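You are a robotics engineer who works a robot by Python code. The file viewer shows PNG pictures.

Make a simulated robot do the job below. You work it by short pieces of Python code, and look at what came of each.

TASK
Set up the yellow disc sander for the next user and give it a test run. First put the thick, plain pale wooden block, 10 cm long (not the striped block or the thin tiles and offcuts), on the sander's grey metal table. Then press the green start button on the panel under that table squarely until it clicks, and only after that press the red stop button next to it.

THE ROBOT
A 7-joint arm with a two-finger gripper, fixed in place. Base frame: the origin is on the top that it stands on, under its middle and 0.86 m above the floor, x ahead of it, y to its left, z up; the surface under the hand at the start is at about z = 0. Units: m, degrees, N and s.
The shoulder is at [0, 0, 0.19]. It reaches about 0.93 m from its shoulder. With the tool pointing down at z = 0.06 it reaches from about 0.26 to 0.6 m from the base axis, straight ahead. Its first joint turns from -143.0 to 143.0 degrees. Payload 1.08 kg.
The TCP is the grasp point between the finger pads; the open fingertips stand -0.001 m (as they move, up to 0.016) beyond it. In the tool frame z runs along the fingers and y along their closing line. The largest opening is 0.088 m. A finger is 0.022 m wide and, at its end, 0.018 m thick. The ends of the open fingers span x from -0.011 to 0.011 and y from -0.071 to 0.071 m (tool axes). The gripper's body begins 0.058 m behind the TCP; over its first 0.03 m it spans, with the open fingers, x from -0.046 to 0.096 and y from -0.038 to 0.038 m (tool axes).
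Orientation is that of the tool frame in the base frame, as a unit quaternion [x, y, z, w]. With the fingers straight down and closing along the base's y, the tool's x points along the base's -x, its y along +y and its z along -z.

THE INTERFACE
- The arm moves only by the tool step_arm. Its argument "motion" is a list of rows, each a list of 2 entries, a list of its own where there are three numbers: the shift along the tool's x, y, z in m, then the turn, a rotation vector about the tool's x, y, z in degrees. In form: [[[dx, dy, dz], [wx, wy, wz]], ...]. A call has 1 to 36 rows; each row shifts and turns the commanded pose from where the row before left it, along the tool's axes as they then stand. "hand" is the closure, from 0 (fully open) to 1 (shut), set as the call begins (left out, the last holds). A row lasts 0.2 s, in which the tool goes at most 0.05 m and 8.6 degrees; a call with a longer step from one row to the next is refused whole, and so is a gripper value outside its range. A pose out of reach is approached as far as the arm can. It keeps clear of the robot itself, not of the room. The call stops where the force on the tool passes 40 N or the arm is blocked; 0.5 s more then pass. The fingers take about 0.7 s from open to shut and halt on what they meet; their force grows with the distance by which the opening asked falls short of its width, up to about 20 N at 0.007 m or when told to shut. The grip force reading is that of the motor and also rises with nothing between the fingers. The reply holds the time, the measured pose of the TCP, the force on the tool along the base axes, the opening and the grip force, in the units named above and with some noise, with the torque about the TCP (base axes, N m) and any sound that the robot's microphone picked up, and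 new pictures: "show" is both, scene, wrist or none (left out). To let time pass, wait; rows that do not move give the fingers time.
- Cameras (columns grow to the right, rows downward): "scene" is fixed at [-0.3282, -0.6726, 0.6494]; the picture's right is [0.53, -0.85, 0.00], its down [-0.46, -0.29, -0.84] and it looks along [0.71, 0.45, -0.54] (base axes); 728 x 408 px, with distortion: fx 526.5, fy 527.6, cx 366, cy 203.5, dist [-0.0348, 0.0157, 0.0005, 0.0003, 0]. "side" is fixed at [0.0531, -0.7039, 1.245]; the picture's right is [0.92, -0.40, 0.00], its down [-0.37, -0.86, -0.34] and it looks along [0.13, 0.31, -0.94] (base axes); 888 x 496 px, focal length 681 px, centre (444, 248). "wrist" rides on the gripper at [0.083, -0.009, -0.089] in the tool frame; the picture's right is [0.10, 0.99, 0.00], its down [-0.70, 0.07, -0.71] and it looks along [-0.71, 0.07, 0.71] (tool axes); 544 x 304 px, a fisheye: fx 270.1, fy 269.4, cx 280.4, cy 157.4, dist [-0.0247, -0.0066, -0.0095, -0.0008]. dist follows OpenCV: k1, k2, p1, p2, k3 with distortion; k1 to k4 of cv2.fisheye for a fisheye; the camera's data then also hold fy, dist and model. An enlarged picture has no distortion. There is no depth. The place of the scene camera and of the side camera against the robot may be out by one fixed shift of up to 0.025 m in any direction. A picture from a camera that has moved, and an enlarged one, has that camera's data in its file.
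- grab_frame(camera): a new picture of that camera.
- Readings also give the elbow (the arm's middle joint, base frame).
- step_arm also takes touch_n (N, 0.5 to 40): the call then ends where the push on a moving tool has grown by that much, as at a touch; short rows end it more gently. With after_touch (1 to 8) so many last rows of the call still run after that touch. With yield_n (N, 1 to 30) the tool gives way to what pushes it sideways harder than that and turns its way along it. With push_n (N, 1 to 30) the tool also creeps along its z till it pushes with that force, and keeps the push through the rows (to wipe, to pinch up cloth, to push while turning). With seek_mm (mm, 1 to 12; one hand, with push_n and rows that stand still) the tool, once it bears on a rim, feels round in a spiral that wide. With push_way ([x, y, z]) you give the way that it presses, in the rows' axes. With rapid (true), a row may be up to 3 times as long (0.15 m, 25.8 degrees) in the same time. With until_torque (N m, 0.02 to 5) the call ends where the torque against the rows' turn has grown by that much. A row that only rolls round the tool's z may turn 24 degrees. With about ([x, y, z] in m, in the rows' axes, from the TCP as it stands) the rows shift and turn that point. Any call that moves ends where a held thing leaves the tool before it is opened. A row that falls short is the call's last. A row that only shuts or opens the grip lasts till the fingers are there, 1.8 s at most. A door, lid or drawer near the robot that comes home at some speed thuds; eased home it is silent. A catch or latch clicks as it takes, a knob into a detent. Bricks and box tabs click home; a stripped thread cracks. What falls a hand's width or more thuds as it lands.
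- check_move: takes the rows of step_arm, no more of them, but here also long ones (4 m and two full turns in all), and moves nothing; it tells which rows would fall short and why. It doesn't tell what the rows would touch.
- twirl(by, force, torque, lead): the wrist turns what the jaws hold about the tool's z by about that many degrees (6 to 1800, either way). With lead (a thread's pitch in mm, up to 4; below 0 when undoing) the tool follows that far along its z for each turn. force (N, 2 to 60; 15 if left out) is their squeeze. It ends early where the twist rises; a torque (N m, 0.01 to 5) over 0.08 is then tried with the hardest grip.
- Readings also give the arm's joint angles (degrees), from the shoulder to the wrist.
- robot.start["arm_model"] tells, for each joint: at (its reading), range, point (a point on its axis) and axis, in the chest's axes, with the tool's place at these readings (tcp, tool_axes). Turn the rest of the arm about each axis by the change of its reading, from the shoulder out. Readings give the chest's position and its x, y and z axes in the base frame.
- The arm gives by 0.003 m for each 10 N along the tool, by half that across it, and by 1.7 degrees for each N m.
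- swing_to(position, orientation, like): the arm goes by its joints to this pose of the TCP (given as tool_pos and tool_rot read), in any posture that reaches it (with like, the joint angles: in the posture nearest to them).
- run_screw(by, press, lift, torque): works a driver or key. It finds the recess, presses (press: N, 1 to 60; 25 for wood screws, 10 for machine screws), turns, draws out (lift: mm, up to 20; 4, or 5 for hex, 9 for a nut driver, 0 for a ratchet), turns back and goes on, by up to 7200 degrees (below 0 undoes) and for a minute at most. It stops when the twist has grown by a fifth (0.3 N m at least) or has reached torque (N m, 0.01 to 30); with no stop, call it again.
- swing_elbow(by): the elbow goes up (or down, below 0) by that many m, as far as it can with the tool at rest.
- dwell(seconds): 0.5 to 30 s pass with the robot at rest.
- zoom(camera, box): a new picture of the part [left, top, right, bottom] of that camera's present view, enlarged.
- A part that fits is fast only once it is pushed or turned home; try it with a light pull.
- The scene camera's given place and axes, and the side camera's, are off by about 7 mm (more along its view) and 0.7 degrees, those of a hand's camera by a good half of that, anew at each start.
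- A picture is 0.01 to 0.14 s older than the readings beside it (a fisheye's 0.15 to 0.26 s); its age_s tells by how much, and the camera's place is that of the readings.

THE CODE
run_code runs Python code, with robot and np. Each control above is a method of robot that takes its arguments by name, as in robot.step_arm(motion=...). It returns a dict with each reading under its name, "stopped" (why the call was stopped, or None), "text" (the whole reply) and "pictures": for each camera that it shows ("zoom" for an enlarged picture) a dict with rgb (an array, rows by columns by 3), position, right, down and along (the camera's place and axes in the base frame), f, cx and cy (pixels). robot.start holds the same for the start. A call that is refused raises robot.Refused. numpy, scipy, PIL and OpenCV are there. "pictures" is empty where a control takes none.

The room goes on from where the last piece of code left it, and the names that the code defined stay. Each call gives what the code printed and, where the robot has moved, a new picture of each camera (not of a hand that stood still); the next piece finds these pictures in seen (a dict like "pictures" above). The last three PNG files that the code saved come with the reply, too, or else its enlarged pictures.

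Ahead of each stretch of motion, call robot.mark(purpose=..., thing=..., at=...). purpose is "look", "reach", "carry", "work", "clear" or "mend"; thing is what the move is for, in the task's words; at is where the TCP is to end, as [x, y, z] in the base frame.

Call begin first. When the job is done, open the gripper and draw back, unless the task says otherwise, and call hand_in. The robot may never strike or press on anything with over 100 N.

Request:
begin()

```text
The code runs in /workdir/runs/start0.
time_s: 0.0
tool_pos: [0.1265, -0.3101, 0.4234]
tool_rot: [0.0, 1.0, 0.001, 0.0]
contact_force: [0.1, -0.2, -0.8]
ft_torque: [0.0, 0.01, -0.04]
grip_width: 0.0881
grip_force: 0.1
joint angles: [66.8, 2.4, 0.7, 19.7, -1.3, 31.2, -67.1]
elbow: [0.0514, -0.1382, 0.6614]
chest position: [0.0004, 0.0006, 0.2754]
chest axes: [[1.0, 0.0004, 0.0], [-0.0004, 1.0, 0.0], [0.0, 0.0, 1.0]]
at 0 s; pictures: scene, wrist, side
```

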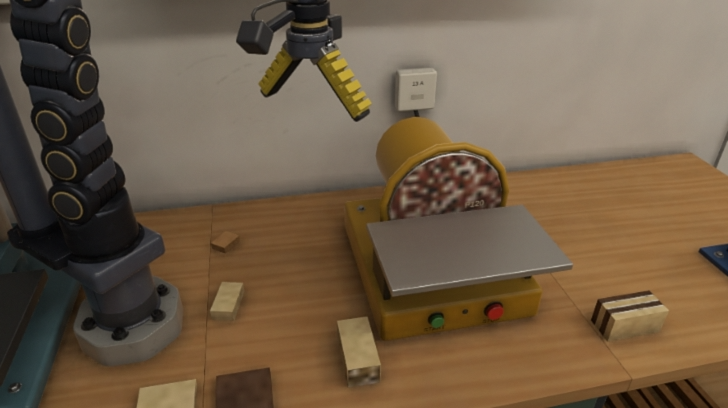

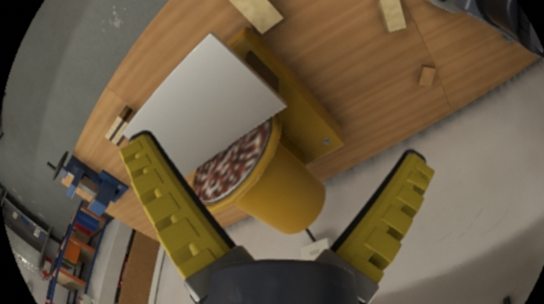

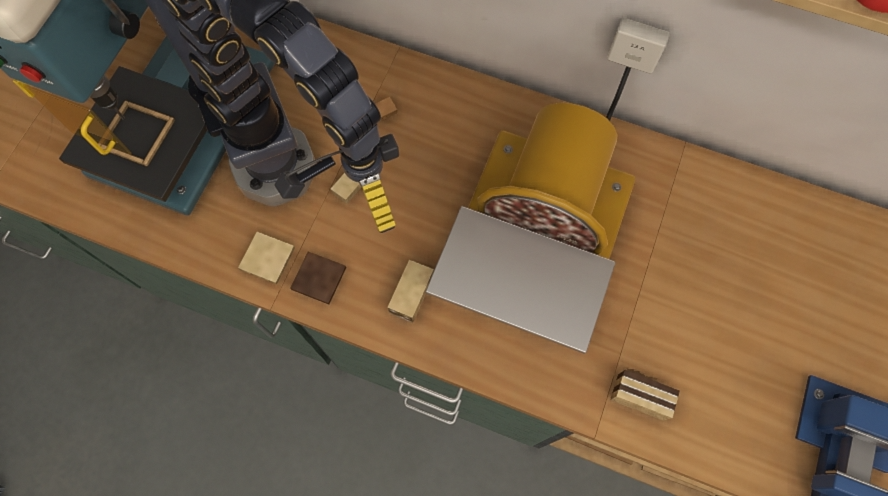

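```python
import json
print({k:(v if k!='pictures' else None) for k,v in robot.start.items()})
for k,p in robot.start['pictures'].items():
    print(k,{a:(b if a!='rgb' else b.shape) for a,b in p.items()})
z1=robot.zoom(camera='scene',box=[320,270,440,400])
z2=robot.zoom(camera='scene',box=[370,260,560,360])
z3=robot.zoom(camera='side',box=[360,240,480,340])
for z in (z1,z2,z3):
    p=z['pictures']['zoom'];print({a:(b if a!='rgb' else b.shape) for a,b in p.items()})
```

```text
{'stopped': None, 'text': 'time_s: 0.0\ntool_pos: [0.1265, -0.3101, 0.4234]\ntool_rot: [0.0, 1.0, 0.001, 0.0]\ncontact_force: [0.1, -0.2, -0.8]\nft_torque: [0.0, 0.01, -0.04]\ngrip_width: 0.0881\ngrip_force: 0.1\njoint angles: [66.8, 2.4, 0.7, 19.7, -1.3, 31.2, -67.1]\nelbow: [0.0514, -0.1382, 0.6614]\nchest position: [0.0004, 0.0006, 0.2754]\nchest axes: [[1.0, 0.0004, 0.0], [-0.0004, 1.0, 0.0], [0.0, 0.0, 1.0]]', 'time_s': 0.0, 'tool_pos': [0.1265, -0.3101, 0.4234], 'tool_rot': [0.0, 1.0, 0.001, 0.0], 'contact_force': [0.1, -0.2, -0.8], 'ft_torque': [0.0, 0.01, -0.04], 'grip_width': 0.0881, 'grip_force': 0.1, 'joint angles': [66.8, 2.4, 0.7, 19.7, -1.3, 31.2, -67.1], 'elbow': [0.0514, -0.1382, 0.6614], 'chest position': [0.0004, 0.0006, 0.2754], 'chest axes': [[1.0, 0.0004, 0.0], [-0.0004, 1.0, 0.0], [0.0, 0.0, 1.0]], 'pictures': None, 'arm_model': {'at': [66.8, 2.45, 0.67, 19.74, -1.35, 31.23, -67.09], 'range': [[-141.0, 141.0], [-24.0, 37.0], [-36.0, 36.0], [-17.0, 37.0], [-164.0, 164.0], [-39.0, 39.0], [-172.0, 172.0]], 'point': [[0.0, 0.0, -0.085], [0.0028, -0.0066, 0.1119], [0.0079, -0.02, 0.2231], [0.0532, -0.1366, 0.3892], [0.075, -0.1881, 0.3928], [0.1265, -0.31, 0.3224], [0.1265, -0.31, 0.2624]], 'axis': [[0.0, 0.0, -1.0], [2.7575, 1.1816, 0.0], [0.7813, -1.8233, -0.2555], [3.6804, 1.564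, 0.0934], [0.3889, -0.919, 0.0644], [2.7628, 1.1691, -0.0005], [-0.0001, -0.0001, -1.0]], 'slides': [False, False, False, False, False, False, False], 'tcp': [0.1265, -0.31, 0.1475], 'tool_axes': [[-1.0, -0.0004, 0.0001], [-0.0004, 1.0, -0.0001], [-0.0001, -0.0001, -1.0]]}}
scene {'position': array([-0.3282, -0.6726,  0.6494]), 'right': array([ 0.5338, -0.8456,  0.    ]), 'down': array([-0.4584, -0.2893, -0.8404]), 'along': array([ 0.7106,  0.4486, -0.542 ]), 'f': 526.5, 'cx': 366.0, 'cy': 203.5, 'fy': 527.6, 'dist': array([-0.0348,  0.0157,  0.0005,  0.0003,  0.    ]), 'model': 'radial', 'age_s': 0.094, 'rgb': (408, 728, 3)}
wrist {'position': array([ 0.044 , -0.3185,  0.511 ]), 'right': array([-1.050e-01,  9.944e-01, -4.000e-04]), 'down': array([0.7014, 0.0743, 0.7089]), 'along': array([ 0.705 ,  0.0742, -0.7053]), 'f': 270.1, 'cx': 280.4, 'cy': 157.4, 'fy': 269.4, 'dist': array([-0.0247, -0.0066, -0.0095, -0.0008]), 'model': 'fisheye', 'age_s': 0.221, 'rgb': (304, 544, 3)}
side {'position': array([ 0.0531, -0.7039,  1.245 ]), 'right': array([ 0.9181, -0.3963,  0.    ]), 'down': array([-0.3734, -0.865 , -0.3352]), 'along': array([ 0.1328,  0.3078, -0.9421]), 'f': 681.4, 'cx': 444.0, 'cy': 248.0, 'age_s': 0.071, 'rgb': (496, 888, 3)}
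{'position': array([-0.3282, -0.6726,  0.6494]), 'right': array([ 0.5338, -0.8456,  0.    ]), 'down': array([-0.4584, -0.2893, -0.8404]), 'along': array([ 0.7106,  0.4486, -0.542 ]), 'f': 1648.4, 'cx': 319.9, 'cy': -208.0, 'age_s': 0.094, 'rgb': (409, 728, 3)}
{'position': array([-0.3282, -0.6726,  0.6494]), 'right': array([ 0.5338, -0.8456,  0.    ]), 'down': array([-0.4584, -0.2893, -0.8404]), 'along': array([ 0.7106,  0.4486, -0.542 ]), 'f': 2005.0, 'cx': -15.5, 'cy': -202.4, 'age_s': 0.094, 'rgb': (409, 728, 3)}
{'position': array([ 0.0531, -0.7039,  1.245 ]), 'right': array([ 0.9181, -0.3963,  0.    ]), 'down': array([-0.3734, -0.865 , -0.3352]), 'along': array([ 0.1328,  0.3078, -0.9421]), 'f': 3379.6, 'cx': 563.0, 'cy': 39.7, 'age_s': 0.071, 'rgb': (496, 888, 3)}
at 0 s; pictures: 002_zoom.png, 003_zoom.png, 004_zoom.png
```

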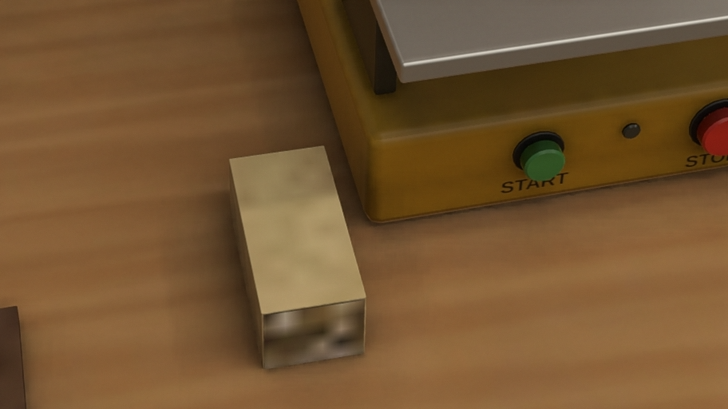

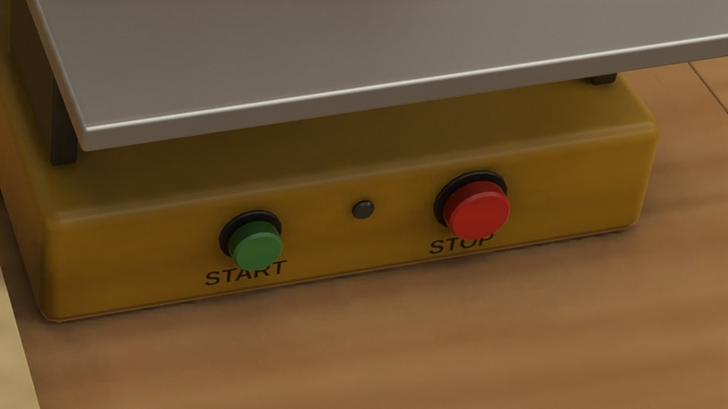

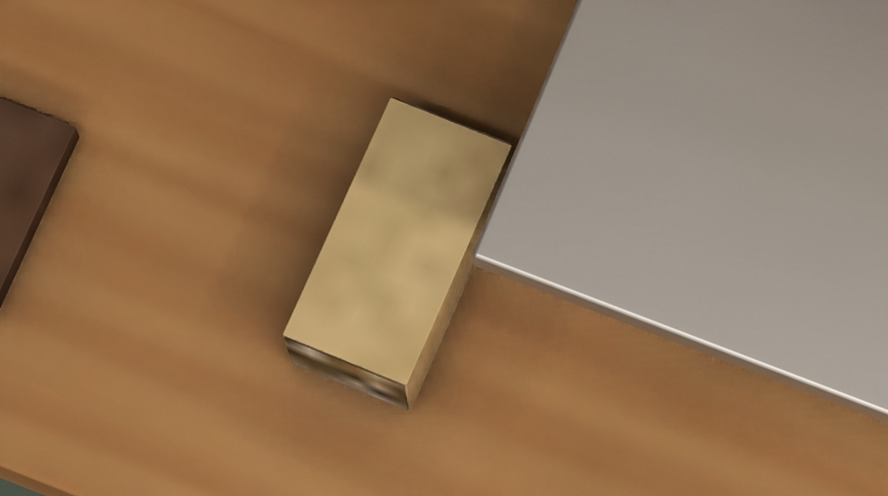

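```python
import cv2
from PIL import Image
from scipy.spatial.transform import Rotation as R
np.set_printoptions(precision=4,suppress=True)
def ray(p,u,v):
    fy=p.get('fy',p['f'])
    K=np.array([[p['f'],0,p['cx']],[0,fy,p['cy']],[0,0,1.]])
    pt=np.array([[[u,v]]],float)
    if p.get('model')=='fisheye': x,y=cv2.fisheye.undistortPoints(pt,K,np.array(p['dist'],float))[0,0]
    elif p.get('dist') is not None: x,y=cv2.undistortPoints(pt,K,np.array(p['dist'],float))[0,0]
    else: x,y=(u-p['cx'])/p['f'],(v-p['cy'])/fy
    d=x*np.array(p['right'])+y*np.array(p['down'])+np.array(p['along'])
    return np.array(p['position'],float),d/np.linalg.norm(d)
def proj(p,X):
    X=np.atleast_2d(np.array(X,float))-np.array(p['position'])
    C=np.stack([X@p['right'],X@p['down'],X@p['along']],1)
    fy=p.get('fy',p['f'])
    K=np.array([[p['f'],0,p['cx']],[0,fy,p['cy']],[0,0,1.]])
    if p.get('model')=='fisheye': return cv2.fisheye.projectPoints(C[None],np.zeros(3),np.zeros(3),K,np.array(p['dist'],float))[0][0]
    d=np.array(p['dist'],float) if p.get('dist') is not None else np.zeros(5)
    return cv2.projectPoints(C,np.zeros(3),np.zeros(3),K,d)[0][:,0]
def onz(p,u,v,z):
    o,d=ray(p,u,v); return o+d*(z-o[2])/d[2]
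def tri(*obs):
    A=np.zeros((3,3));b=np.zeros(3);rs=[ray(*o) for o in obs]
    for o,d in rs:
        M=np.eye(3)-np.outer(d,d);A+=M;b+=M@o
    X=np.linalg.solve(A,b)
    return X,[round(float(np.linalg.norm(np.cross(X-o,d))),4) for o,d in rs]
Z1,Z2,Z3=[z['pictures']['zoom'] for z in (z1,z2,z3)]
S0=robot.start['pictures']
for a,b in [((230,159),(391,98)),((324,146),(512,145)),((366,297),(406,385)),((261,314),(283,335)),((364,354),(409,408))]:
    print(tri((Z1,*a),(Z3,*b)))
print('table corner',tri((Z1,403,66),(Z3,477,256)))
Z4=robot.zoom(camera='scene',box=[340,180,590,340])['pictures']['zoom']
Z5=robot.zoom(camera='side',box=[400,180,660,360])['pictures']['zoom']
Z6=robot.zoom(camera='wrist',box=[150,0,350,130])['pictures']['zoom']
for p in (Z4,Z5,Z6):print({a:(b if a!='rgb' else b.shape) for a,b in p.items()})
```

```text
(array([ 0.1554, -0.3095,  0.0404]), [0.0035, 0.0035])
(array([ 0.1899, -0.3442,  0.0389]), [0.0035, 0.0035])
(array([ 0.118 , -0.4131,  0.0394]), [0.0028, 0.0028])
(array([ 0.0838, -0.3776,  0.0395]), [0.0027, 0.0027])
(array([ 0.1178, -0.4123, -0.001 ]), [0.0033, 0.0033])
table corner (array([ 0.1506, -0.4102,  0.1558]), [0.0031, 0.0031])
{'position': array([-0.3282, -0.6726,  0.6494]), 'right': array([ 0.5338, -0.8456,  0.    ]), 'down': array([-0.4584, -0.2893, -0.8404]), 'along': array([ 0.7106,  0.4486, -0.542 ]), 'f': 1338.4, 'cx': 110.2, 'cy': 60.0, 'age_s': 0.094, 'rgb': (409, 728, 3)}
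{'position': array([ 0.0531, -0.7039,  1.245 ]), 'right': array([ 0.9181, -0.3963,  0.    ]), 'down': array([-0.3734, -0.865 , -0.3352]), 'along': array([ 0.1328,  0.3078, -0.9421]), 'f': 1877.6, 'cx': 207.0, 'cy': 187.4, 'age_s': 0.071, 'rgb': (496, 888, 3)}
{'position': array([ 0.044 , -0.3185,  0.511 ]), 'right': array([-0.105 ,  0.9944, -0.0004]), 'down': array([0.7014, 0.0743, 0.7089]), 'along': array([ 0.705 ,  0.0742, -0.7053]), 'f': 587.8, 'cx': 364.8, 'cy': 522.8, 'age_s': 0.221, 'rgb': (544, 544, 3)}
at 0 s; pictures: 005_zoom.png, 006_zoom.png, 007_zoom.png
```

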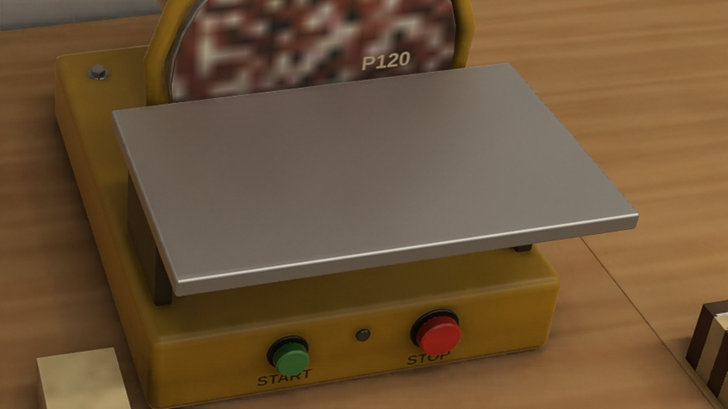

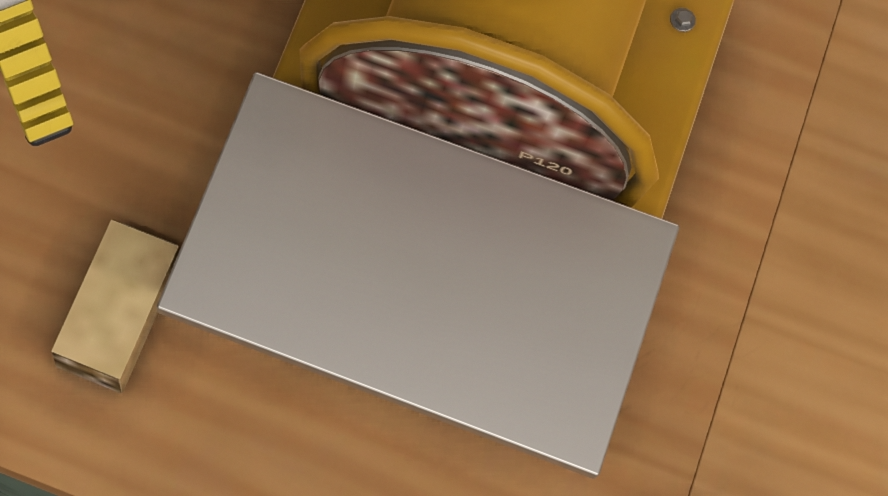

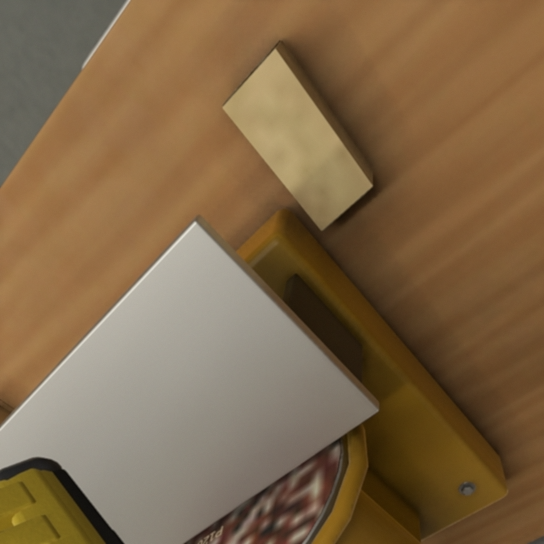

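```python
print('table')
for a,b in [((113,111),(256,73)),((510,64),(678,226)),((638,213),(598,473)),((177,283),(160,307))]:
    print(tri((Z4,*a),(Z5,*b)))
print('wrist block')
for a in [(373,186),(322,230),(223,106),(277,45)]: print(onz(Z6,*a,0.04))
print('wrist table')
for a in [(197,221),(379,409)]: print(onz(Z6,*a,0.155))
Z7=robot.zoom(camera='scene',box=[220,0,400,130])['pictures']['zoom']
Z8=robot.zoom(camera='side',box=[220,110,420,250])['pictures']['zoom']
Z9=robot.zoom(camera='scene',box=[50,220,260,380])['pictures']['zoom']
for p in (Z7,Z8,Z9):print({a:(b if a!='rgb' else b.shape) for a,b in p.items()})
```

```text
table
(array([ 0.2659, -0.2951,  0.1581]), [0.0041, 0.0041])
(array([ 0.4619, -0.49  ,  0.1545]), [0.0051, 0.0051])
(array([ 0.3467, -0.6049,  0.1539]), [0.0039, 0.0039])
(array([ 0.1512, -0.4096,  0.1545]), [0.0029, 0.0029])
wrist block
[ 0.1718 -0.2992  0.04  ]
[ 0.2057 -0.3342  0.04  ]
[ 0.1348 -0.4037  0.04  ]
[ 0.0993 -0.368   0.04  ]
wrist table
[ 0.1688 -0.401   0.155 ]
[ 0.2834 -0.2831  0.155 ]
{'position': array([-0.3282, -0.6726,  0.6494]), 'right': array([ 0.5338, -0.8456,  0.    ]), 'down': array([-0.4584, -0.2893, -0.8404]), 'along': array([ 0.7106,  0.4486, -0.542 ]), 'f': 1639.0, 'cx': 539.8, 'cy': 637.1, 'age_s': 0.094, 'rgb': (409, 728, 3)}
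{'position': array([ 0.0531, -0.7039,  1.245 ]), 'right': array([ 0.9181, -0.3963,  0.    ]), 'down': array([-0.3734, -0.865 , -0.3352]), 'along': array([ 0.1328,  0.3078, -0.9421]), 'f': 2414.0, 'cx': 883.3, 'cy': 488.9, 'age_s': 0.071, 'rgb': (496, 888, 3)}
{'position': array([-0.3282, -0.6726,  0.6494]), 'right': array([ 0.5338, -0.8456,  0.    ]), 'down': array([-0.4584, -0.2893, -0.8404]), 'along': array([ 0.7106,  0.4486, -0.542 ]), 'f': 1329.6, 'cx': 902.4, 'cy': -41.7, 'age_s': 0.094, 'rgb': (409, 728, 3)}
at 0 s; pictures: 008_zoom.png, 009_zoom.png, 010_zoom.png
```

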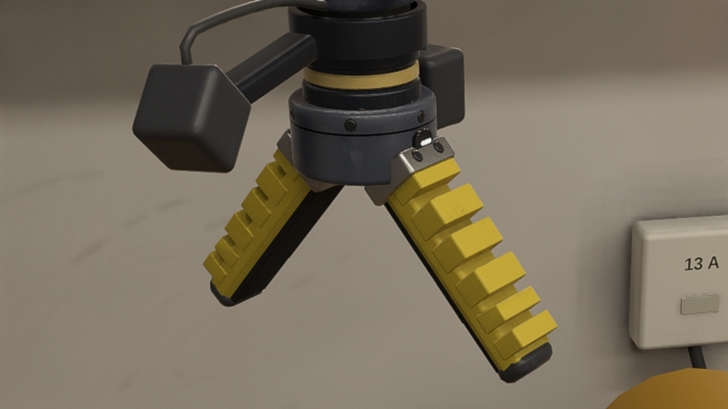

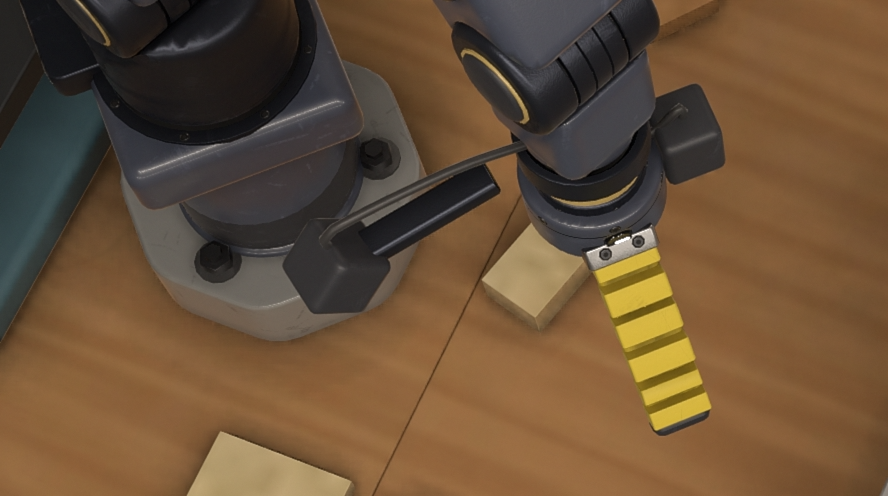

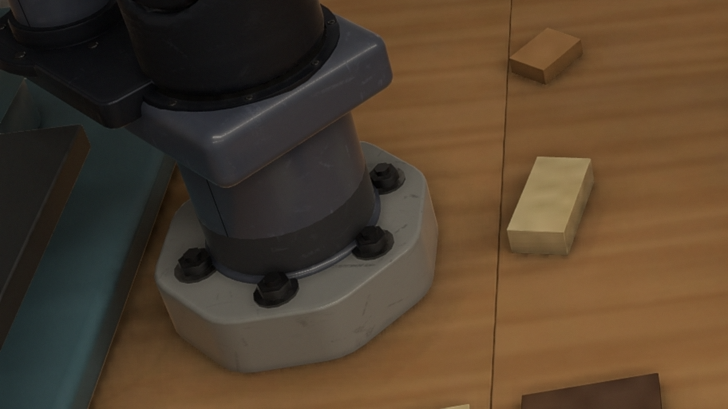

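```python
print(tri((Z7,418,157),(Z8,605,254)),tri((Z7,439,148),(Z8,638,241)))
print('tip',tri((Z7,528,363),(Z8,682,424)))
print('cam',tri((Z7,190,117),(Z8,337,265)))
print('bolts',tri((Z9,275,283),(Z8,214,257)),tri((Z9,385,172),(Z8,373,151)))
print('offcut',[onz(Z9,*a,0.02) for a in [(537,157),(591,158),(565,233),(507,230)]])
Z10=robot.zoom(camera='scene',box=[415,295,515,335])['pictures']['zoom']
Z11=robot.zoom(camera='side',box=[460,90,660,230])['pictures']['zoom']
Z12=robot.zoom(camera='wrist',box=[300,0,480,160])['pictures']['zoom']
for p in (Z10,Z11,Z12):print({a:(b if a!='rgb' else b.shape) for a,b in p.items()})
```

```text
(array([ 0.1076, -0.3449,  0.4901]), [0.0044, 0.0044]) (array([ 0.1197, -0.3448,  0.4901]), [0.0044, 0.0044])
tip (array([ 0.1125, -0.3863,  0.4239]), [0.0029, 0.0029])
cam (array([ 0.023 , -0.327 ,  0.5198]), [0.0035, 0.0035])
bolts (array([-0.0562, -0.0553,  0.06  ]), [0.0039, 0.0039]) (array([ 0.044 , -0.03  ,  0.0598]), [0.0051, 0.0051])
offcut [array([ 0.1389, -0.0713,  0.02  ]), array([ 0.1585, -0.1045,  0.02  ]), array([ 0.0943, -0.1419,  0.02  ]), array([ 0.0758, -0.1074,  0.02  ])]
{'position': array([-0.3282, -0.6726,  0.6494]), 'right': array([ 0.5338, -0.8456,  0.    ]), 'down': array([-0.4584, -0.2893, -0.8404]), 'along': array([ 0.7106,  0.4486, -0.542 ]), 'f': 3811.4, 'cx': -354.8, 'cy': -603.3, 'age_s': 0.094, 'rgb': (409, 728, 3)}
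{'position': array([ 0.0531, -0.7039,  1.245 ]), 'right': array([ 0.9181, -0.3963,  0.    ]), 'down': array([-0.3734, -0.865 , -0.3352]), 'along': array([ 0.1328,  0.3078, -0.9421]), 'f': 2414.0, 'cx': 33.0, 'cy': 559.8, 'age_s': 0.071, 'rgb': (496, 888, 3)}
{'position': array([ 0.044 , -0.3185,  0.511 ]), 'right': array([-0.105 ,  0.9944, -0.0004]), 'down': array([0.7014, 0.0743, 0.7089]), 'along': array([ 0.705 ,  0.0742, -0.7053]), 'f': 495.9, 'cx': -36.3, 'cy': 498.1, 'age_s': 0.221, 'rgb': (544, 544, 3)}
at 0 s; pictures: 011_zoom.png, 012_zoom.png, 013_zoom.png
```

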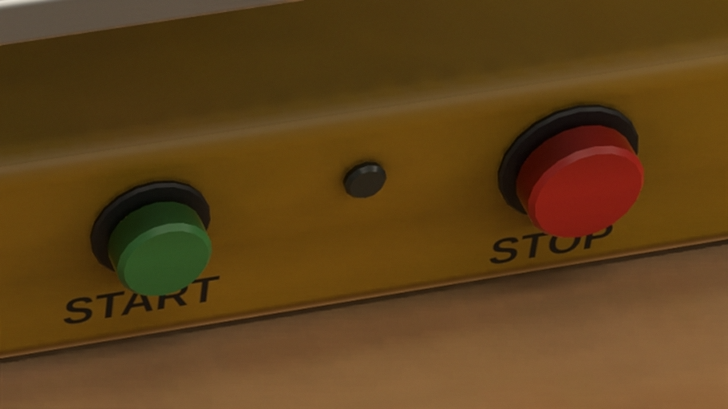

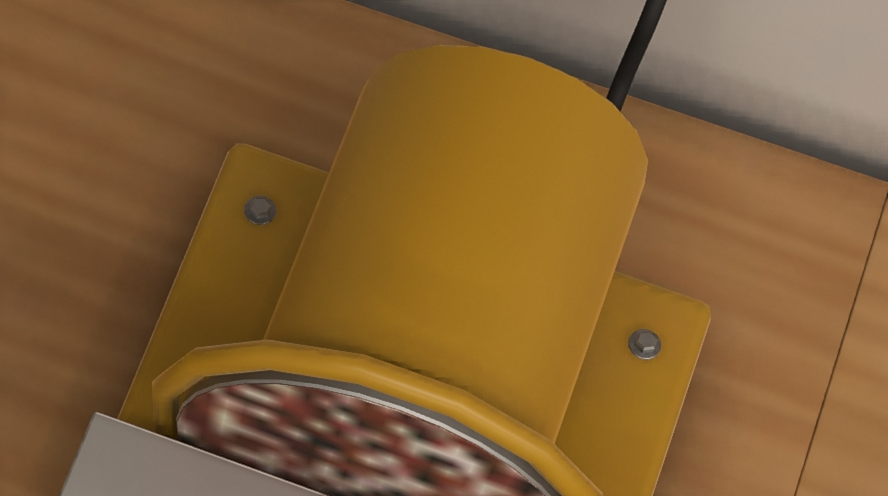

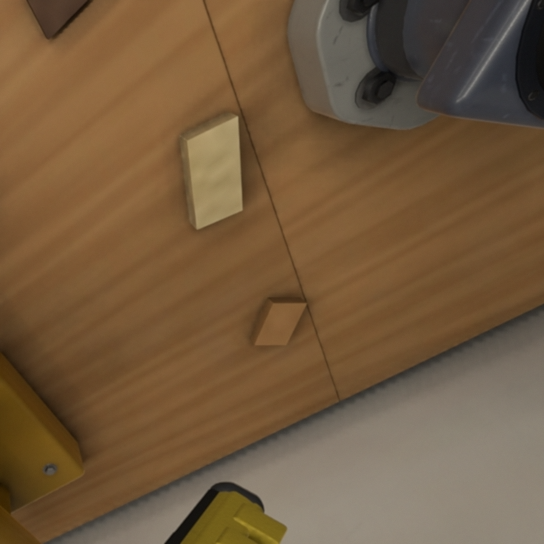

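```python
from scipy.optimize import least_squares
def adj(p,prm):
    q=dict(p);Rm=R.from_rotvec(prm[3:6]).as_matrix()
    q['position']=np.array(p['position'])+prm[:3]
    for k in('right','down','along'):q[k]=Rm@np.array(p[k])
    return q
R0=R.from_quat(robot.start['tool_rot'])
def adjw(p,prm,Rt):
    return adj(p,np.r_[Rt.apply(prm[:3]),Rt.apply(prm[3:6])])
OBS={
'b1':[('sc',Z1,230,159),('si',Z3,391,98),('w',Z6,373,186,R0)],
'b2':[('sc',Z1,324,146),('si',Z3,512,145),('w',Z6,322,230,R0)],
'b3':[('sc',Z1,366,297),('si',Z3,406,385),('w',Z6,223,106,R0)],
'b4':[('sc',Z1,261,314),('si',Z3,283,335),('w',Z6,277,45,R0)],
'b3l':[('sc',Z1,364,354),('si',Z3,409,408)],
't1':[('sc',Z4,113,111),('si',Z5,256,73),('w',Z6,379,409,R0)],
't2':[('sc',Z4,510,64),('si',Z5,678,226)],
't3':[('sc',Z4,638,213),('si',Z5,598,473)],
't4':[('sc',Z4,177,283),('si',Z5,160,307),('w',Z6,197,221,R0)],
'bolt':[('sc',Z4,98,70),('si',Z11,259,209),('w',Z6,467,489,R0)],
'o1':[('sc',Z9,537,157),('w',Z12,243,209,R0)],
'o2':[('sc',Z9,591,158),('w',Z12,197,229,R0)],
'o3':[('sc',Z9,565,233),('w',Z12,187,139,R0),('si',Z8,536,318)],
'o4':[('sc',Z9,507,230),('w',Z12,238,116,R0),('si',Z8,482,279)],
's1':[('sc',Z7,418,157),('si',Z8,605,254)],
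's2':[('sc',Z7,439,148),('si',Z8,638,241)],
'tip':[('sc',Z7,528,363),('si',Z8,682,424)],
'k1':[('sc',Z9,275,283),('si',Z8,214,257)],
'k2':[('sc',Z9,385,172),('si',Z8,373,151)],
}
def cam(o,P):
    if o[0]=='sc':return adj(o[1],np.r_[P[0:3]+P[18:21],P[3:6]])
    if o[0]=='si':return adj(o[1],np.r_[P[6:9]+P[18:21],P[9:12]])
    return adjw(o[1],P[12:18],o[4])
EXTRA=[]
def fit():
    names=list(OBS)
    X0=np.array([tri(*[(o[1],o[2],o[3]) for o in OBS[n]])[0] for n in names])
    def res(v):
        P=v[:21];X=dict(zip(names,v[21:].reshape(-1,3)));r=[]
        for n in names:
            for o in OBS[n]:
                c=cam(o,P);oo,d=ray(c,o[2],o[3]);e=X[n]-oo;e/=np.linalg.norm(e)
                r+=list(np.cross(e,d)/(0.002 if o[0]=='w' else 0.0007))
        a=np.radians(0.5)
        r+=list(P[0:3]/0.005)+list(P[3:6]/a)+list(P[6:9]/0.005)+list(P[9:12]/a)+list(P[12:15]/0.003)+list(P[15:18]/(a*.6))+list(P[18:21]/0.015)
        r+=[((X['s1'][0]+X['s2'][0])/2-0.1265)/0.0007,(X['tip'][0]-0.1265)/0.001,(X['tip'][1]+0.3101+0.064)/0.004,(X['tip'][2]-0.427)/0.003]
        r+=[(np.hypot(*X['k1'][:2])-np.hypot(*X['k2'][:2]))/0.001,X['b3l'][2]/0.001]
        for g in 'bt':
            zs=np.array([X[g+str(i)][2] for i in (1,2,3,4)]);r+=list((zs-zs.mean())/0.0005)
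        r+=[(np.linalg.norm(X['b1']-X['b4'])-0.1)/0.001]
        for f in EXTRA:r+=list(f(X))
        return np.array(r)
    s=least_squares(res,np.r_[np.zeros(21),X0.ravel()],x_scale=0.01)
    print('cost',s.cost,len(s.fun));P=s.x[:21];print(P.reshape(-1,3))
    return P,dict(zip(names,s.x[21:].reshape(-1,3)))
P,X=fit()
for n in X:print(n,X[n])
sc=lambda p:cam(('sc',p),P); si=lambda p:cam(('si',p),P)
u=(X['t2']-X['t1']+X['t3']-X['t4']);u[2]=0;u/=np.linalg.norm(u);n_=np.array([-u[1],u[0],0]);print(u,n_,np.degrees(np.arctan2(n_[1],n_[0])))
TC=sum(X['t%d'%i] for i in (1,2,3,4))/4;print(TC)
def loc(p):return np.array([(p-TC)@u,(p-TC)@n_,p[2]])
for n in X:print(n,loc(X[n]))
print('base bottom',[loc(onz(sc(Z2),*a,0)) for a in [(60,322),(350,272),(630,229)]])
print('bench edge',[loc(onz(si(S0['side']),*a,0)) for a in [(273,311),(596,437)]])
```

```text
cost 12.157729745383214 177
[[ 0.0008  0.0008  0.0032]
 [-0.0039  0.0014  0.0115]
 [ 0.0007  0.0002 -0.0027]
 [-0.0005 -0.0001 -0.0011]
 [ 0.0024  0.0006 -0.0008]
 [-0.0036 -0.0015  0.005 ]
 [ 0.014   0.0085  0.0038]]
b1 [ 0.1701 -0.2975  0.0397]
b2 [ 0.2042 -0.3327  0.0396]
b3 [ 0.1328 -0.402   0.0397]
b4 [ 0.098  -0.3665  0.0397]
b3l [ 0.1323 -0.4017 -0.0002]
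t1 [ 0.2804 -0.2826  0.1585]
t2 [ 0.4756 -0.4782  0.1583]
t3 [ 0.361  -0.5936  0.1585]
t4 [ 0.1649 -0.399   0.1581]
bolt [ 0.4278 -0.1739  0.0696]
o1 [ 0.1476 -0.0571  0.0216]
o2 [ 0.1669 -0.0911  0.0228]
o3 [ 0.1043 -0.1276  0.021 ]
o4 [ 0.0853 -0.0935  0.0211]
s1 [ 0.1208 -0.3343  0.4936]
s2 [ 0.1329 -0.3341  0.4935]
tip [ 0.1261 -0.3752  0.4275]
k1 [-0.0436 -0.0403  0.055 ]
k2 [ 0.0574 -0.015   0.0552]
[ 0.708  -0.7062  0.    ] [0.7062 0.708  0.    ] 45.0736371539447
[ 0.3205 -0.4383  0.1583]
b1 [-0.206  -0.0065  0.0397]
b2 [-0.1569 -0.0074  0.0396]
b3 [-0.1586 -0.1068  0.0397]
b4 [-0.2083 -0.1062  0.0397]
b3l [-0.1591 -0.107  -0.0002]
t1 [-0.1384  0.082   0.1585]
t2 [0.1379 0.0813 0.1583]
t3 [ 0.1383 -0.0813  0.1585]
t4 [-0.1379 -0.082   0.1581]
bolt [-0.1108  0.263   0.0696]
o1 [-0.3917  0.1478  0.0216]
o2 [-0.354   0.1374  0.0228]
o3 [-0.3725  0.0674  0.021 ]
o4 [-0.4101  0.0781  0.0211]
s1 [-0.2149 -0.0673  0.4936]
s2 [-0.2064 -0.0586  0.4935]
tip [-0.1822 -0.0926  0.4275]
k1 [-0.5389  0.0247  0.055 ]
k2 [-0.4853  0.1139  0.0552]
base bottom [array([-0.1307, -0.0295,  0.    ]), array([ 0.0013, -0.0281,  0.    ]), array([ 0.1345, -0.0297,  0.    ])]
bench edge [array([-0.4124, -0.183 ,  0.    ]), array([ 0.2202, -0.1794,  0.    ])]
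at 0 s; pictures: none, as the robot has not moved
```

```python
def W(a,b,z):
    p=TC+a*u+b*n_;p=p.copy();p[2]=z;return p
def onn(p,uu,vv,nn):
    o,d=ray(p,uu,vv);t=(nn-(o-TC)@n_)/(d@n_);return o+t*d
for nm,a in [('gring',(151,227)),('led',(364,180)),('rring',(569,162))]:print(nm,loc(onn(sc(Z10),*a,-0.032)))
for nn in(-0.042,-0.045,-0.048,-0.051):
    print(nn,loc(onn(sc(Z10),165,261,nn)),loc(onn(sc(Z10),586,193,nn)))
print('width',loc(onn(sc(Z10),117,270,-.046)),loc(onn(sc(Z10),212,250,-.046)),loc(onn(sc(Z10),528,203,-.046)),loc(onn(sc(Z10),643,180,-.046)))
print('panel top',loc(onn(sc(Z10),364,112,-.028)))
AM=robot.start['arm_model'];CH=np.array([0.0,0.0,0.2757])
def fk(q,full=False):
    T=np.eye(4);pts=[]
    for i in range(7):
        ax=np.array(AM['axis'][i]);pt=np.array(AM['point'][i])
        pts.append((T@np.r_[pt,1])[:3]+CH)
        Rm=R.from_rotvec(ax*np.radians(q[i]-AM['at'][i])).as_matrix()
        M=np.eye(4);M[:3,:3]=Rm;M[:3,3]=pt-Rm@pt;T=T@M
    p=(T@np.r_[AM['tcp'],1])[:3]+CH;Rt=T[:3,:3]@np.array(AM['tool_axes']).T
    return (p,Rt,np.array(pts)) if full else (p,Rt)
print(fk(AM['at'],True))
lo,hi=np.array(AM['range']).T
def ik(p,Rt,q0,w=1e-4):
    def r(q):
        a,b=fk(q);return np.r_[a-p,0.2*R.from_matrix(b@Rt.T).as_rotvec(),w*np.radians(q-q0)*np.linalg.norm(AM['axis'],axis=1)]
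    s=least_squares(r,np.clip(q0,lo+.01,hi-.01),bounds=(lo,hi));return s.x,np.linalg.norm(s.fun[:6])
def frame(z,x):
    z=np.array(z,float);z/=np.linalg.norm(z);x=np.array(x,float);x=x-z*(x@z);x/=np.linalg.norm(x);return np.c_[x,np.cross(z,x),z]
UP=np.array([0,0,1.])
q0=np.array(AM['at'])
for tilt in (0,10,15,20,30):
    t=np.radians(tilt);Rt=frame(n_*np.cos(t)-UP*np.sin(t),UP)
    for uu in(-0.048,0.048):
        for nn in(-0.11,-0.06):
            q,e=ik(W(uu,nn,0.04),Rt,q0,1e-3);print(tilt,uu,nn,q.round(1),round(e,4),[loc(a).round(3) for a in fk(q,True)[2][[3,5]]])
```

```text
gring [-0.0489 -0.032   0.0374]
led [ 0.001  -0.032   0.0416]
rring [ 0.051 -0.032  0.037]
-0.042 [-0.049  -0.042   0.0369] [ 0.0508 -0.042   0.037 ]
-0.045 [-0.0502 -0.045   0.0402] [ 0.049  -0.045   0.0403]
-0.048 [-0.0515 -0.048   0.0435] [ 0.0472 -0.048   0.0436]
-0.051 [-0.0528 -0.051   0.0468] [ 0.0453 -0.051   0.0469]
width [-0.0617 -0.046   0.0409] [-0.0399 -0.046   0.0424] [ 0.0345 -0.046   0.0412] [ 0.0619 -0.046   0.0427]
panel top [ 0.0006 -0.028   0.0588]
(array([ 0.1265, -0.31  ,  0.4232]), array([[-1.    , -0.0004, -0.0001],
       [-0.0004,  1.    , -0.0001],
       [ 0.0001, -0.0001, -1.    ]]), array([[ 0.    ,  0.    ,  0.1907],
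       [ 0.0028, -0.0066,  0.3876],
       [ 0.0079, -0.02  ,  0.4988],
       [ 0.0532, -0.1366,  0.6649],
       [ 0.075 , -0.1881,  0.6685],
       [ 0.1265, -0.31  ,  0.5981],
       [ 0.1265, -0.31  ,  0.5381]]))
0 -0.048 -0.11 [84.3 33.1  5.7  2.5 65.4 36.5 58.4] 0.1501 [array([-0.347, -0.119,  0.239]), array([-0.191, -0.201,  0.145])]
0 -0.048 -0.06 [80.1 33.6  5.8  2.7 67.5 36.2 58.1] 0.1304 [array([-0.335, -0.102,  0.232]), array([-0.175, -0.171,  0.134])]
0 0.048 -0.11 [78.7 32.3  5.9  2.8 69.1 31.8 63. ] 0.2017 [array([-0.323, -0.104,  0.251]), array([-0.156, -0.172,  0.165])]
0 0.048 -0.06 [74.7 32.7  6.   3.  70.9 31.6 62.7] 0.184 [array([-0.313, -0.088,  0.245]), array([-0.143, -0.143,  0.157])]
10 -0.048 -0.11 [83.2 32.4  5.4  1.9 58.3 35.8 57.1] 0.1357 [array([-0.337, -0.117,  0.249]), array([-0.178, -0.201,  0.161])]
10 -0.048 -0.06 [79.  32.9  5.4  2.1 60.5 35.5 57.6] 0.1161 [array([-0.326, -0.101,  0.242]), array([-0.163, -0.17 ,  0.15 ])]
10 0.048 -0.11 [77.7 31.6  5.5  2.  61.1 31.3 62.2] 0.189 [array([-0.314, -0.101,  0.26 ]), array([-0.145, -0.17 ,  0.181])]
10 0.048 -0.06 [73.8 32.   5.6  2.2 63.  31.1 62.6] 0.1714 [array([-0.305, -0.085,  0.255]), array([-0.132, -0.14 ,  0.173])]
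15 -0.048 -0.11 [82.5 32.1  5.2  1.6 54.8 35.4 56.7] 0.1283 [array([-0.332, -0.116,  0.254]), array([-0.171, -0.199,  0.168])]
15 -0.048 -0.06 [78.3 32.6  5.3  1.8 57.1 35.2 57.5] 0.1088 [array([-0.321, -0.099,  0.247]), array([-0.156, -0.168,  0.157])]
15 0.048 -0.11 [77.  31.3  5.3  1.7 57.3 31.  62. ] 0.1824 [array([-0.31 , -0.098,  0.265]), array([-0.139, -0.168,  0.188])]
15 0.048 -0.06 [73.2 31.7  5.4  1.8 59.2 30.8 62.7] 0.1649 [array([-0.3  , -0.082,  0.26 ]), array([-0.126, -0.138,  0.18 ])]
20 -0.048 -0.11 [81.8 31.8  5.   1.3 51.5 35.1 56.4] 0.1207 [array([-0.326, -0.113,  0.258]), array([-0.165, -0.197,  0.175])]
20 -0.048 -0.06 [77.6 32.3  5.1  1.5 53.7 34.8 57.6] 0.1015 [array([-0.316, -0.096,  0.251]), array([-0.15 , -0.166,  0.165])]
20 0.048 -0.11 [76.3 31.1  5.1  1.4 53.6 30.8 61.9] 0.1757 [array([-0.305, -0.096,  0.269]), array([-0.133, -0.165,  0.194])]
20 0.048 -0.06 [72.5 31.4  5.2  1.5 55.5 30.5 62.9] 0.1584 [array([-0.296, -0.079,  0.264]), array([-0.12 , -0.135,  0.187])]
30 -0.048 -0.11 [80.2 31.3  4.5  0.8 44.9 34.4 56.4] 0.1055 [array([-0.316, -0.107,  0.266]), array([-0.152, -0.191,  0.188])]
30 -0.048 -0.06 [76.  31.7  4.6  0.9 47.  34.2 58.2] 0.0867 [array([-0.305, -0.09 ,  0.26 ]), array([-0.137, -0.159,  0.178])]
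30 0.048 -0.11 [74.8 30.6  4.6  0.8 46.2 30.2 62. ] 0.1622 [array([-0.296, -0.088,  0.276]), array([-0.122, -0.157,  0.206])]
30 0.048 -0.06 [71.  30.9  4.7  0.9 48.  30.  63.7] 0.1454 [array([-0.287, -0.072,  0.272]), array([-0.109, -0.127,  0.199])]
at 0 s; pictures: none, as the robot has not moved
```

```python
CUR=[np.array(robot.start['tool_pos']),R.from_quat(robot.start['tool_rot']).as_matrix()]
def rows_of(poses,start=None):
    p,Rm=start or CUR;rows=[]
    for p2,R2 in poses:
        rows.append([(Rm.T@(p2-p)).tolist(),np.degrees(R.from_matrix(Rm.T@R2).as_rotvec()).tolist()]);p,Rm=p2,R2
    return rows
def pressR(tilt,yaw,roll=0):
    t,y=np.radians([tilt,yaw]);h=n_*np.cos(y)+u*np.sin(y)
    return frame(h*np.cos(t)-UP*np.sin(t),UP)@R.from_euler('z',roll,degrees=True).as_matrix()
Rt=pressR(20,0)
r=robot.check_move(motion=rows_of([(W(-0.05,-0.18,0.2),pressR(50,0)),(W(-0.05,-0.042,0.037)-0.016*Rt[:,2],Rt)]))
print(r)
r=robot.check_move(motion=rows_of([(W(-0.05,-0.18,0.2),pressR(50,0)),(W(0.05,-0.042,0.037)-0.016*Rt[:,2],Rt)]))
print(r)
```

```text
{'stopped': None, 'text': 'would fall short: row 1, 2 (row 1: joint 6 at its end (1 is at the shoulder); short by 0.154 m and 67.0 degrees; no clear posture reaches the last pose from here; it does with the tool turned by [-4.0, -4.0, -14.0] degrees about the base axes)', 'would fall short': 'row 1, 2 (row 1: joint 6 at its end (1 is at the shoulder); short by 0.154 m and 67.0 degrees; no clear posture reaches the last pose from here; it does with the tool turned by [-4.0, -4.0, -14.0] degrees about the base axes)', 'pictures': {}}
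{'stopped': None, 'text': 'would fall short: row 1, 2 (row 1: joint 6 at its end (1 is at the shoulder); short by 0.154 m and 67.0 degrees; no clear posture reaches the last pose from here; it does with the tool turned by [-20.0, 10.0, -20.0] degrees about the base axes)', 'would fall short': 'row 1, 2 (row 1: joint 6 at its end (1 is at the shoulder); short by 0.154 m and 67.0 degrees; no clear posture reaches the last pose from here; it does with the tool turned by [-20.0, 10.0, -20.0] degrees about the base axes)', 'pictures': {}}
at 0 s; pictures: scene, wrist, side
```

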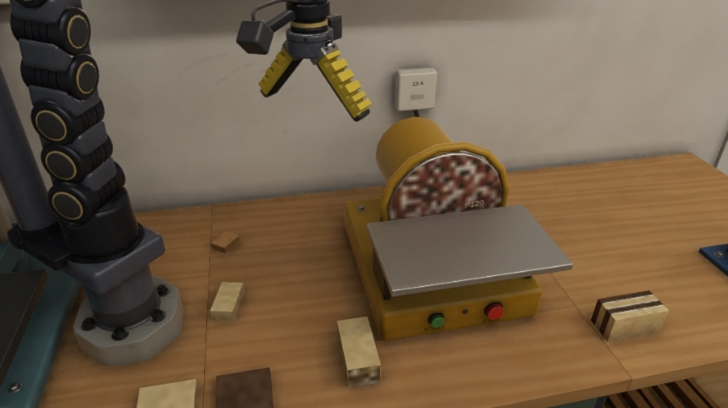

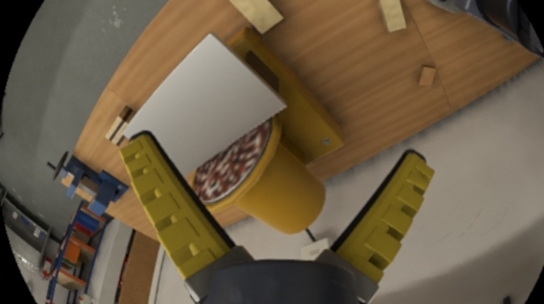

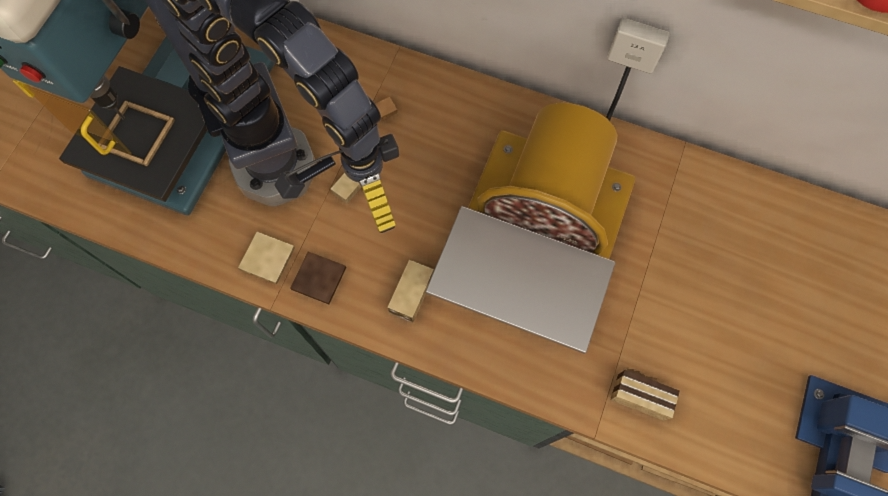

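```python
import re,time
def chk(poses):
    return robot.check_move(motion=rows_of(poses))['text']
t0=time.time()
for nm,uu in(('g',-0.049),('r',0.051)):
    for tilt in (10,20,30,40):
        for yaw in (0,10,20,30,40,50):
            Rt=pressR(tilt,yaw,45)
            tx=chk([(W(uu,-0.05,0.037)-0.016*Rt[:,2],Rt)])
            if 'no clear posture' not in tx:
                print(nm,tilt,yaw,tx)
print(time.time()-t0)
```

```text
g 10 20 would fall short: row 1 (row 1: joint 3, 7 at its end (1 is at the shoulder); short by 0.196 m and 76.0 degrees; another posture of the arm reaches the last pose)
g 10 30 would fall short: row 1 (row 1: joint 3, 7 at its end (1 is at the shoulder); short by 0.182 m and 68.0 degrees; another posture of the arm reaches the last pose)
g 10 40 every row is in reach
g 10 50 every row is in reach
g 20 20 would fall short: row 1 (row 1: joint 3, 7 at its end (1 is at the shoulder); short by 0.182 m and 72.0 degrees; another posture of the arm reaches the last pose)
g 20 30 would fall short: row 1 (row 1: joint 3, 7 at its end (1 is at the shoulder); short by 0.168 m and 62.0 degrees; another posture of the arm reaches the last pose)
g 20 40 every row is in reach
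g 20 50 every row is in reach
g 30 10 would fall short: row 1 (row 1: joint 3, 7 at its end (1 is at the shoulder); short by 0.182 m and 75.0 degrees; another posture of the arm reaches the last pose)
g 30 20 would fall short: row 1 (row 1: joint 3, 7 at its end (1 is at the shoulder); short by 0.169 m and 66.0 degrees; another posture of the arm reaches the last pose)
g 30 30 would fall short: row 1 (row 1: joint 3, 7 at its end (1 is at the shoulder); short by 0.154 m and 57.0 degrees; another posture of the arm reaches the last pose)
g 30 40 would fall short: row 1 (row 1: joint 3, 7 at its end (1 is at the shoulder); short by 0.135 m and 47.0 degrees; another posture of the arm reaches the last pose)
g 30 50 every row is in reach
g 40 0 would fall short: row 1 (row 1: joint 6 at its end (1 is at the shoulder); short by 0.152 m and 66.0 degrees; another posture of the arm reaches the last pose)
g 40 10 would fall short: row 1 (row 1: joint 3, 7 at its end (1 is at the shoulder); short by 0.171 m and 70.0 degrees; another posture of the arm reaches the last pose)
g 40 20 would fall short: row 1 (row 1: joint 3, 7 at its end (1 is at the shoulder); short by 0.155 m and 60.0 degrees; another posture of the arm reaches the last pose)
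g 40 30 would fall short: row 1 (row 1: joint 3, 7 at its end (1 is at the shoulder); short by 0.138 m and 51.0 degrees; another posture of the arm reaches the last pose)
g 40 40 would fall short: row 1 (row 1: joint 3, 7 at its end (1 is at the shoulder); short by 0.119 m and 42.0 degrees; another posture of the arm reaches the last pose)
g 40 50 would fall short: row 1 (row 1: joint 3, 7 at its end (1 is at the shoulder); short by 0.096 m and 31.0 degrees; another posture of the arm reaches the last pose)
r 10 40 every row is in reach
r 10 50 every row is in reach
r 20 40 would fall short: row 1 (row 1: joint 3, 7 at its end (1 is at the shoulder); short by 0.181 m and 57.0 degrees; another posture of the arm reaches the last pose)
r 20 50 every row is in reach
r 30 30 would fall short: row 1 (row 1: joint 3, 7 at its end (1 is at the shoulder); short by 0.182 m and 60.0 degrees; another posture of the arm reaches the last pose)
r 30 40 would fall short: row 1 (row 1: joint 3, 7 at its end (1 is at the shoulder); short by 0.165 m and 52.0 degrees; another posture of the arm reaches the last pose)
r 30 50 would fall short: row 1 (row 1: joint 3, 7 at its end (1 is at the shoulder); short by 0.146 m and 43.0 degrees; another posture of the arm reaches the last pose)
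r 40 30 would fall short: row 1 (row 1: joint 3, 7 at its end (1 is at the shoulder); short by 0.17 m and 56.0 degrees; another posture of the arm reaches the last pose)
r 40 40 would fall short: row 1 (row 1: joint 3, 7 at its end (1 is at the shoulder); short by 0.152 m and 47.0 degrees; another posture of the arm reaches the last pose)
r 40 50 would fall short: row 1 (row 1: joint 3, 7 at its end (1 is at the shoulder); short by 0.132 m and 39.0 degrees; another posture of the arm reaches the last pose)
27.158644676208496
at 0 s; pictures: scene, wrist, side
```

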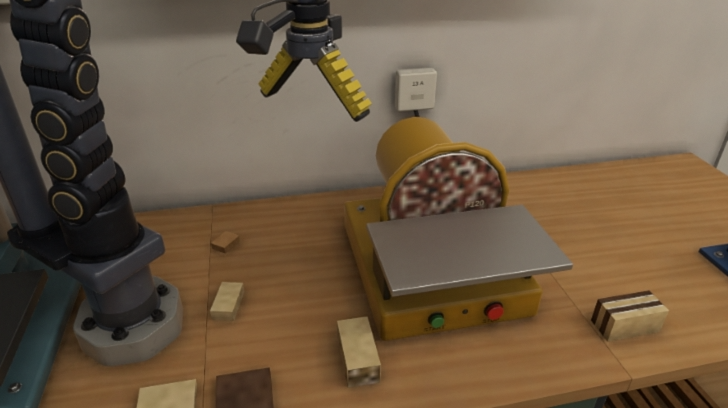

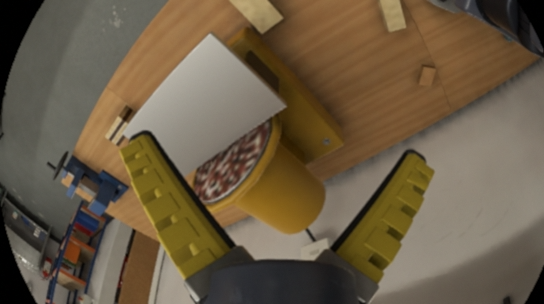

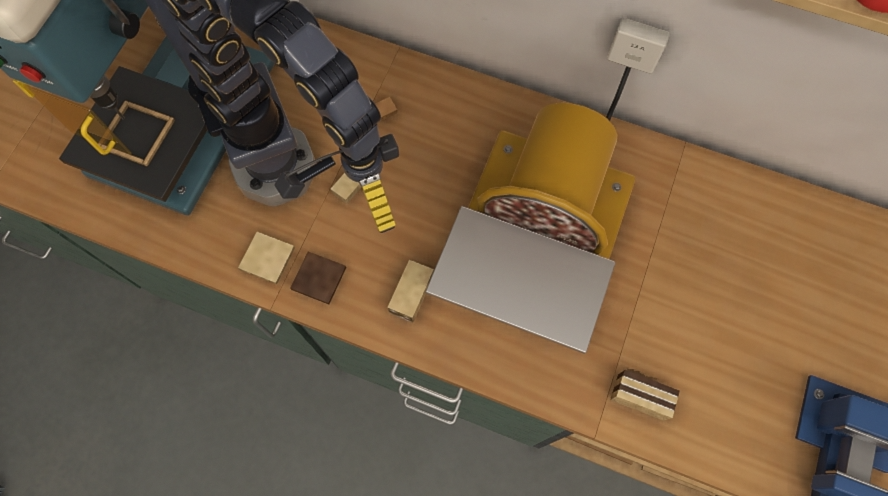

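```python
Z13=robot.zoom(camera='scene',box=[250,35,390,125])['pictures']['zoom']
def onx(p,uu,vv,x):
    o,d=ray(p,uu,vv);return o+d*(x-o[0])/d[0]
def tl(p):return CUR[1].T@(p-CUR[0])
for nm,a in [('near inner root',(385,204)),('near inner tip',(500,375)),('near tip end',(508,383)),('near tip outer',(515,370)),('rib last',(503,358)),('rib last2',(513,345)),('far inner root',(312,190)),('far inner tip',(231,299)),('far tip',(224,306)),('far outer tip',(210,284)),('far rib last',(203,265)),('far rib 2',(241,206)),('far rib1',(273,154))]:
    print(nm,tl(onx(sc(Z7),*a,0.1265-0.011)))
print('cam cube',tl(tri((sc(Z7),190,117),(si(Z8),337,265))[0]))
print('box',tl(tri((sc(Z7),463,50),(si(Z8),722,133))[0]),tl(tri((sc(Z7),463,120),(si(Z8),724,163))[0]))
print({a:(b if a!='rgb' else b.shape) for a,b in Z13.items()})
Z14=robot.zoom(camera='side',box=[130,0,430,200])['pictures']['zoom']
Z15=robot.zoom(camera='scene',box=[0,0,300,260])['pictures']['zoom']
```

```text
near inner root [ 0.011  -0.0137 -0.0538]
near inner tip [ 0.011  -0.0601 -0.0026]
near tip end [ 0.011  -0.0633 -0.0005]
near tip outer [ 0.011  -0.0662 -0.006 ]
rib last [ 0.011  -0.0614 -0.0092]
rib last2 [ 0.011  -0.0655 -0.0149]
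far inner root [ 0.011   0.0182 -0.0529]
far inner tip [ 0.011   0.0619 -0.0036]
far tip [0.011  0.0659 0.0001]
far outer tip [ 0.011   0.072  -0.0074]
far rib last [ 0.011   0.0745 -0.0143]
far rib 2 [ 0.011   0.0523 -0.041 ]
far rib1 [ 0.011   0.0348 -0.0626]
cam cube [ 0.0903 -0.0062 -0.0999]
box [-0.0452 -0.0075 -0.0922] [-0.0451 -0.0065 -0.0679]
{'position': array([-0.3282, -0.6726,  0.6494]), 'right': array([ 0.5338, -0.8456,  0.    ]), 'down': array([-0.4584, -0.2893, -0.8404]), 'along': array([ 0.7106,  0.4486, -0.542 ]), 'f': 2372.9, 'cx': 572.5, 'cy': 762.0, 'age_s': 0.094, 'rgb': (409, 728, 3)}
at 0 s; pictures: 066_zoom.png, 067_zoom.png, 068_zoom.png
```

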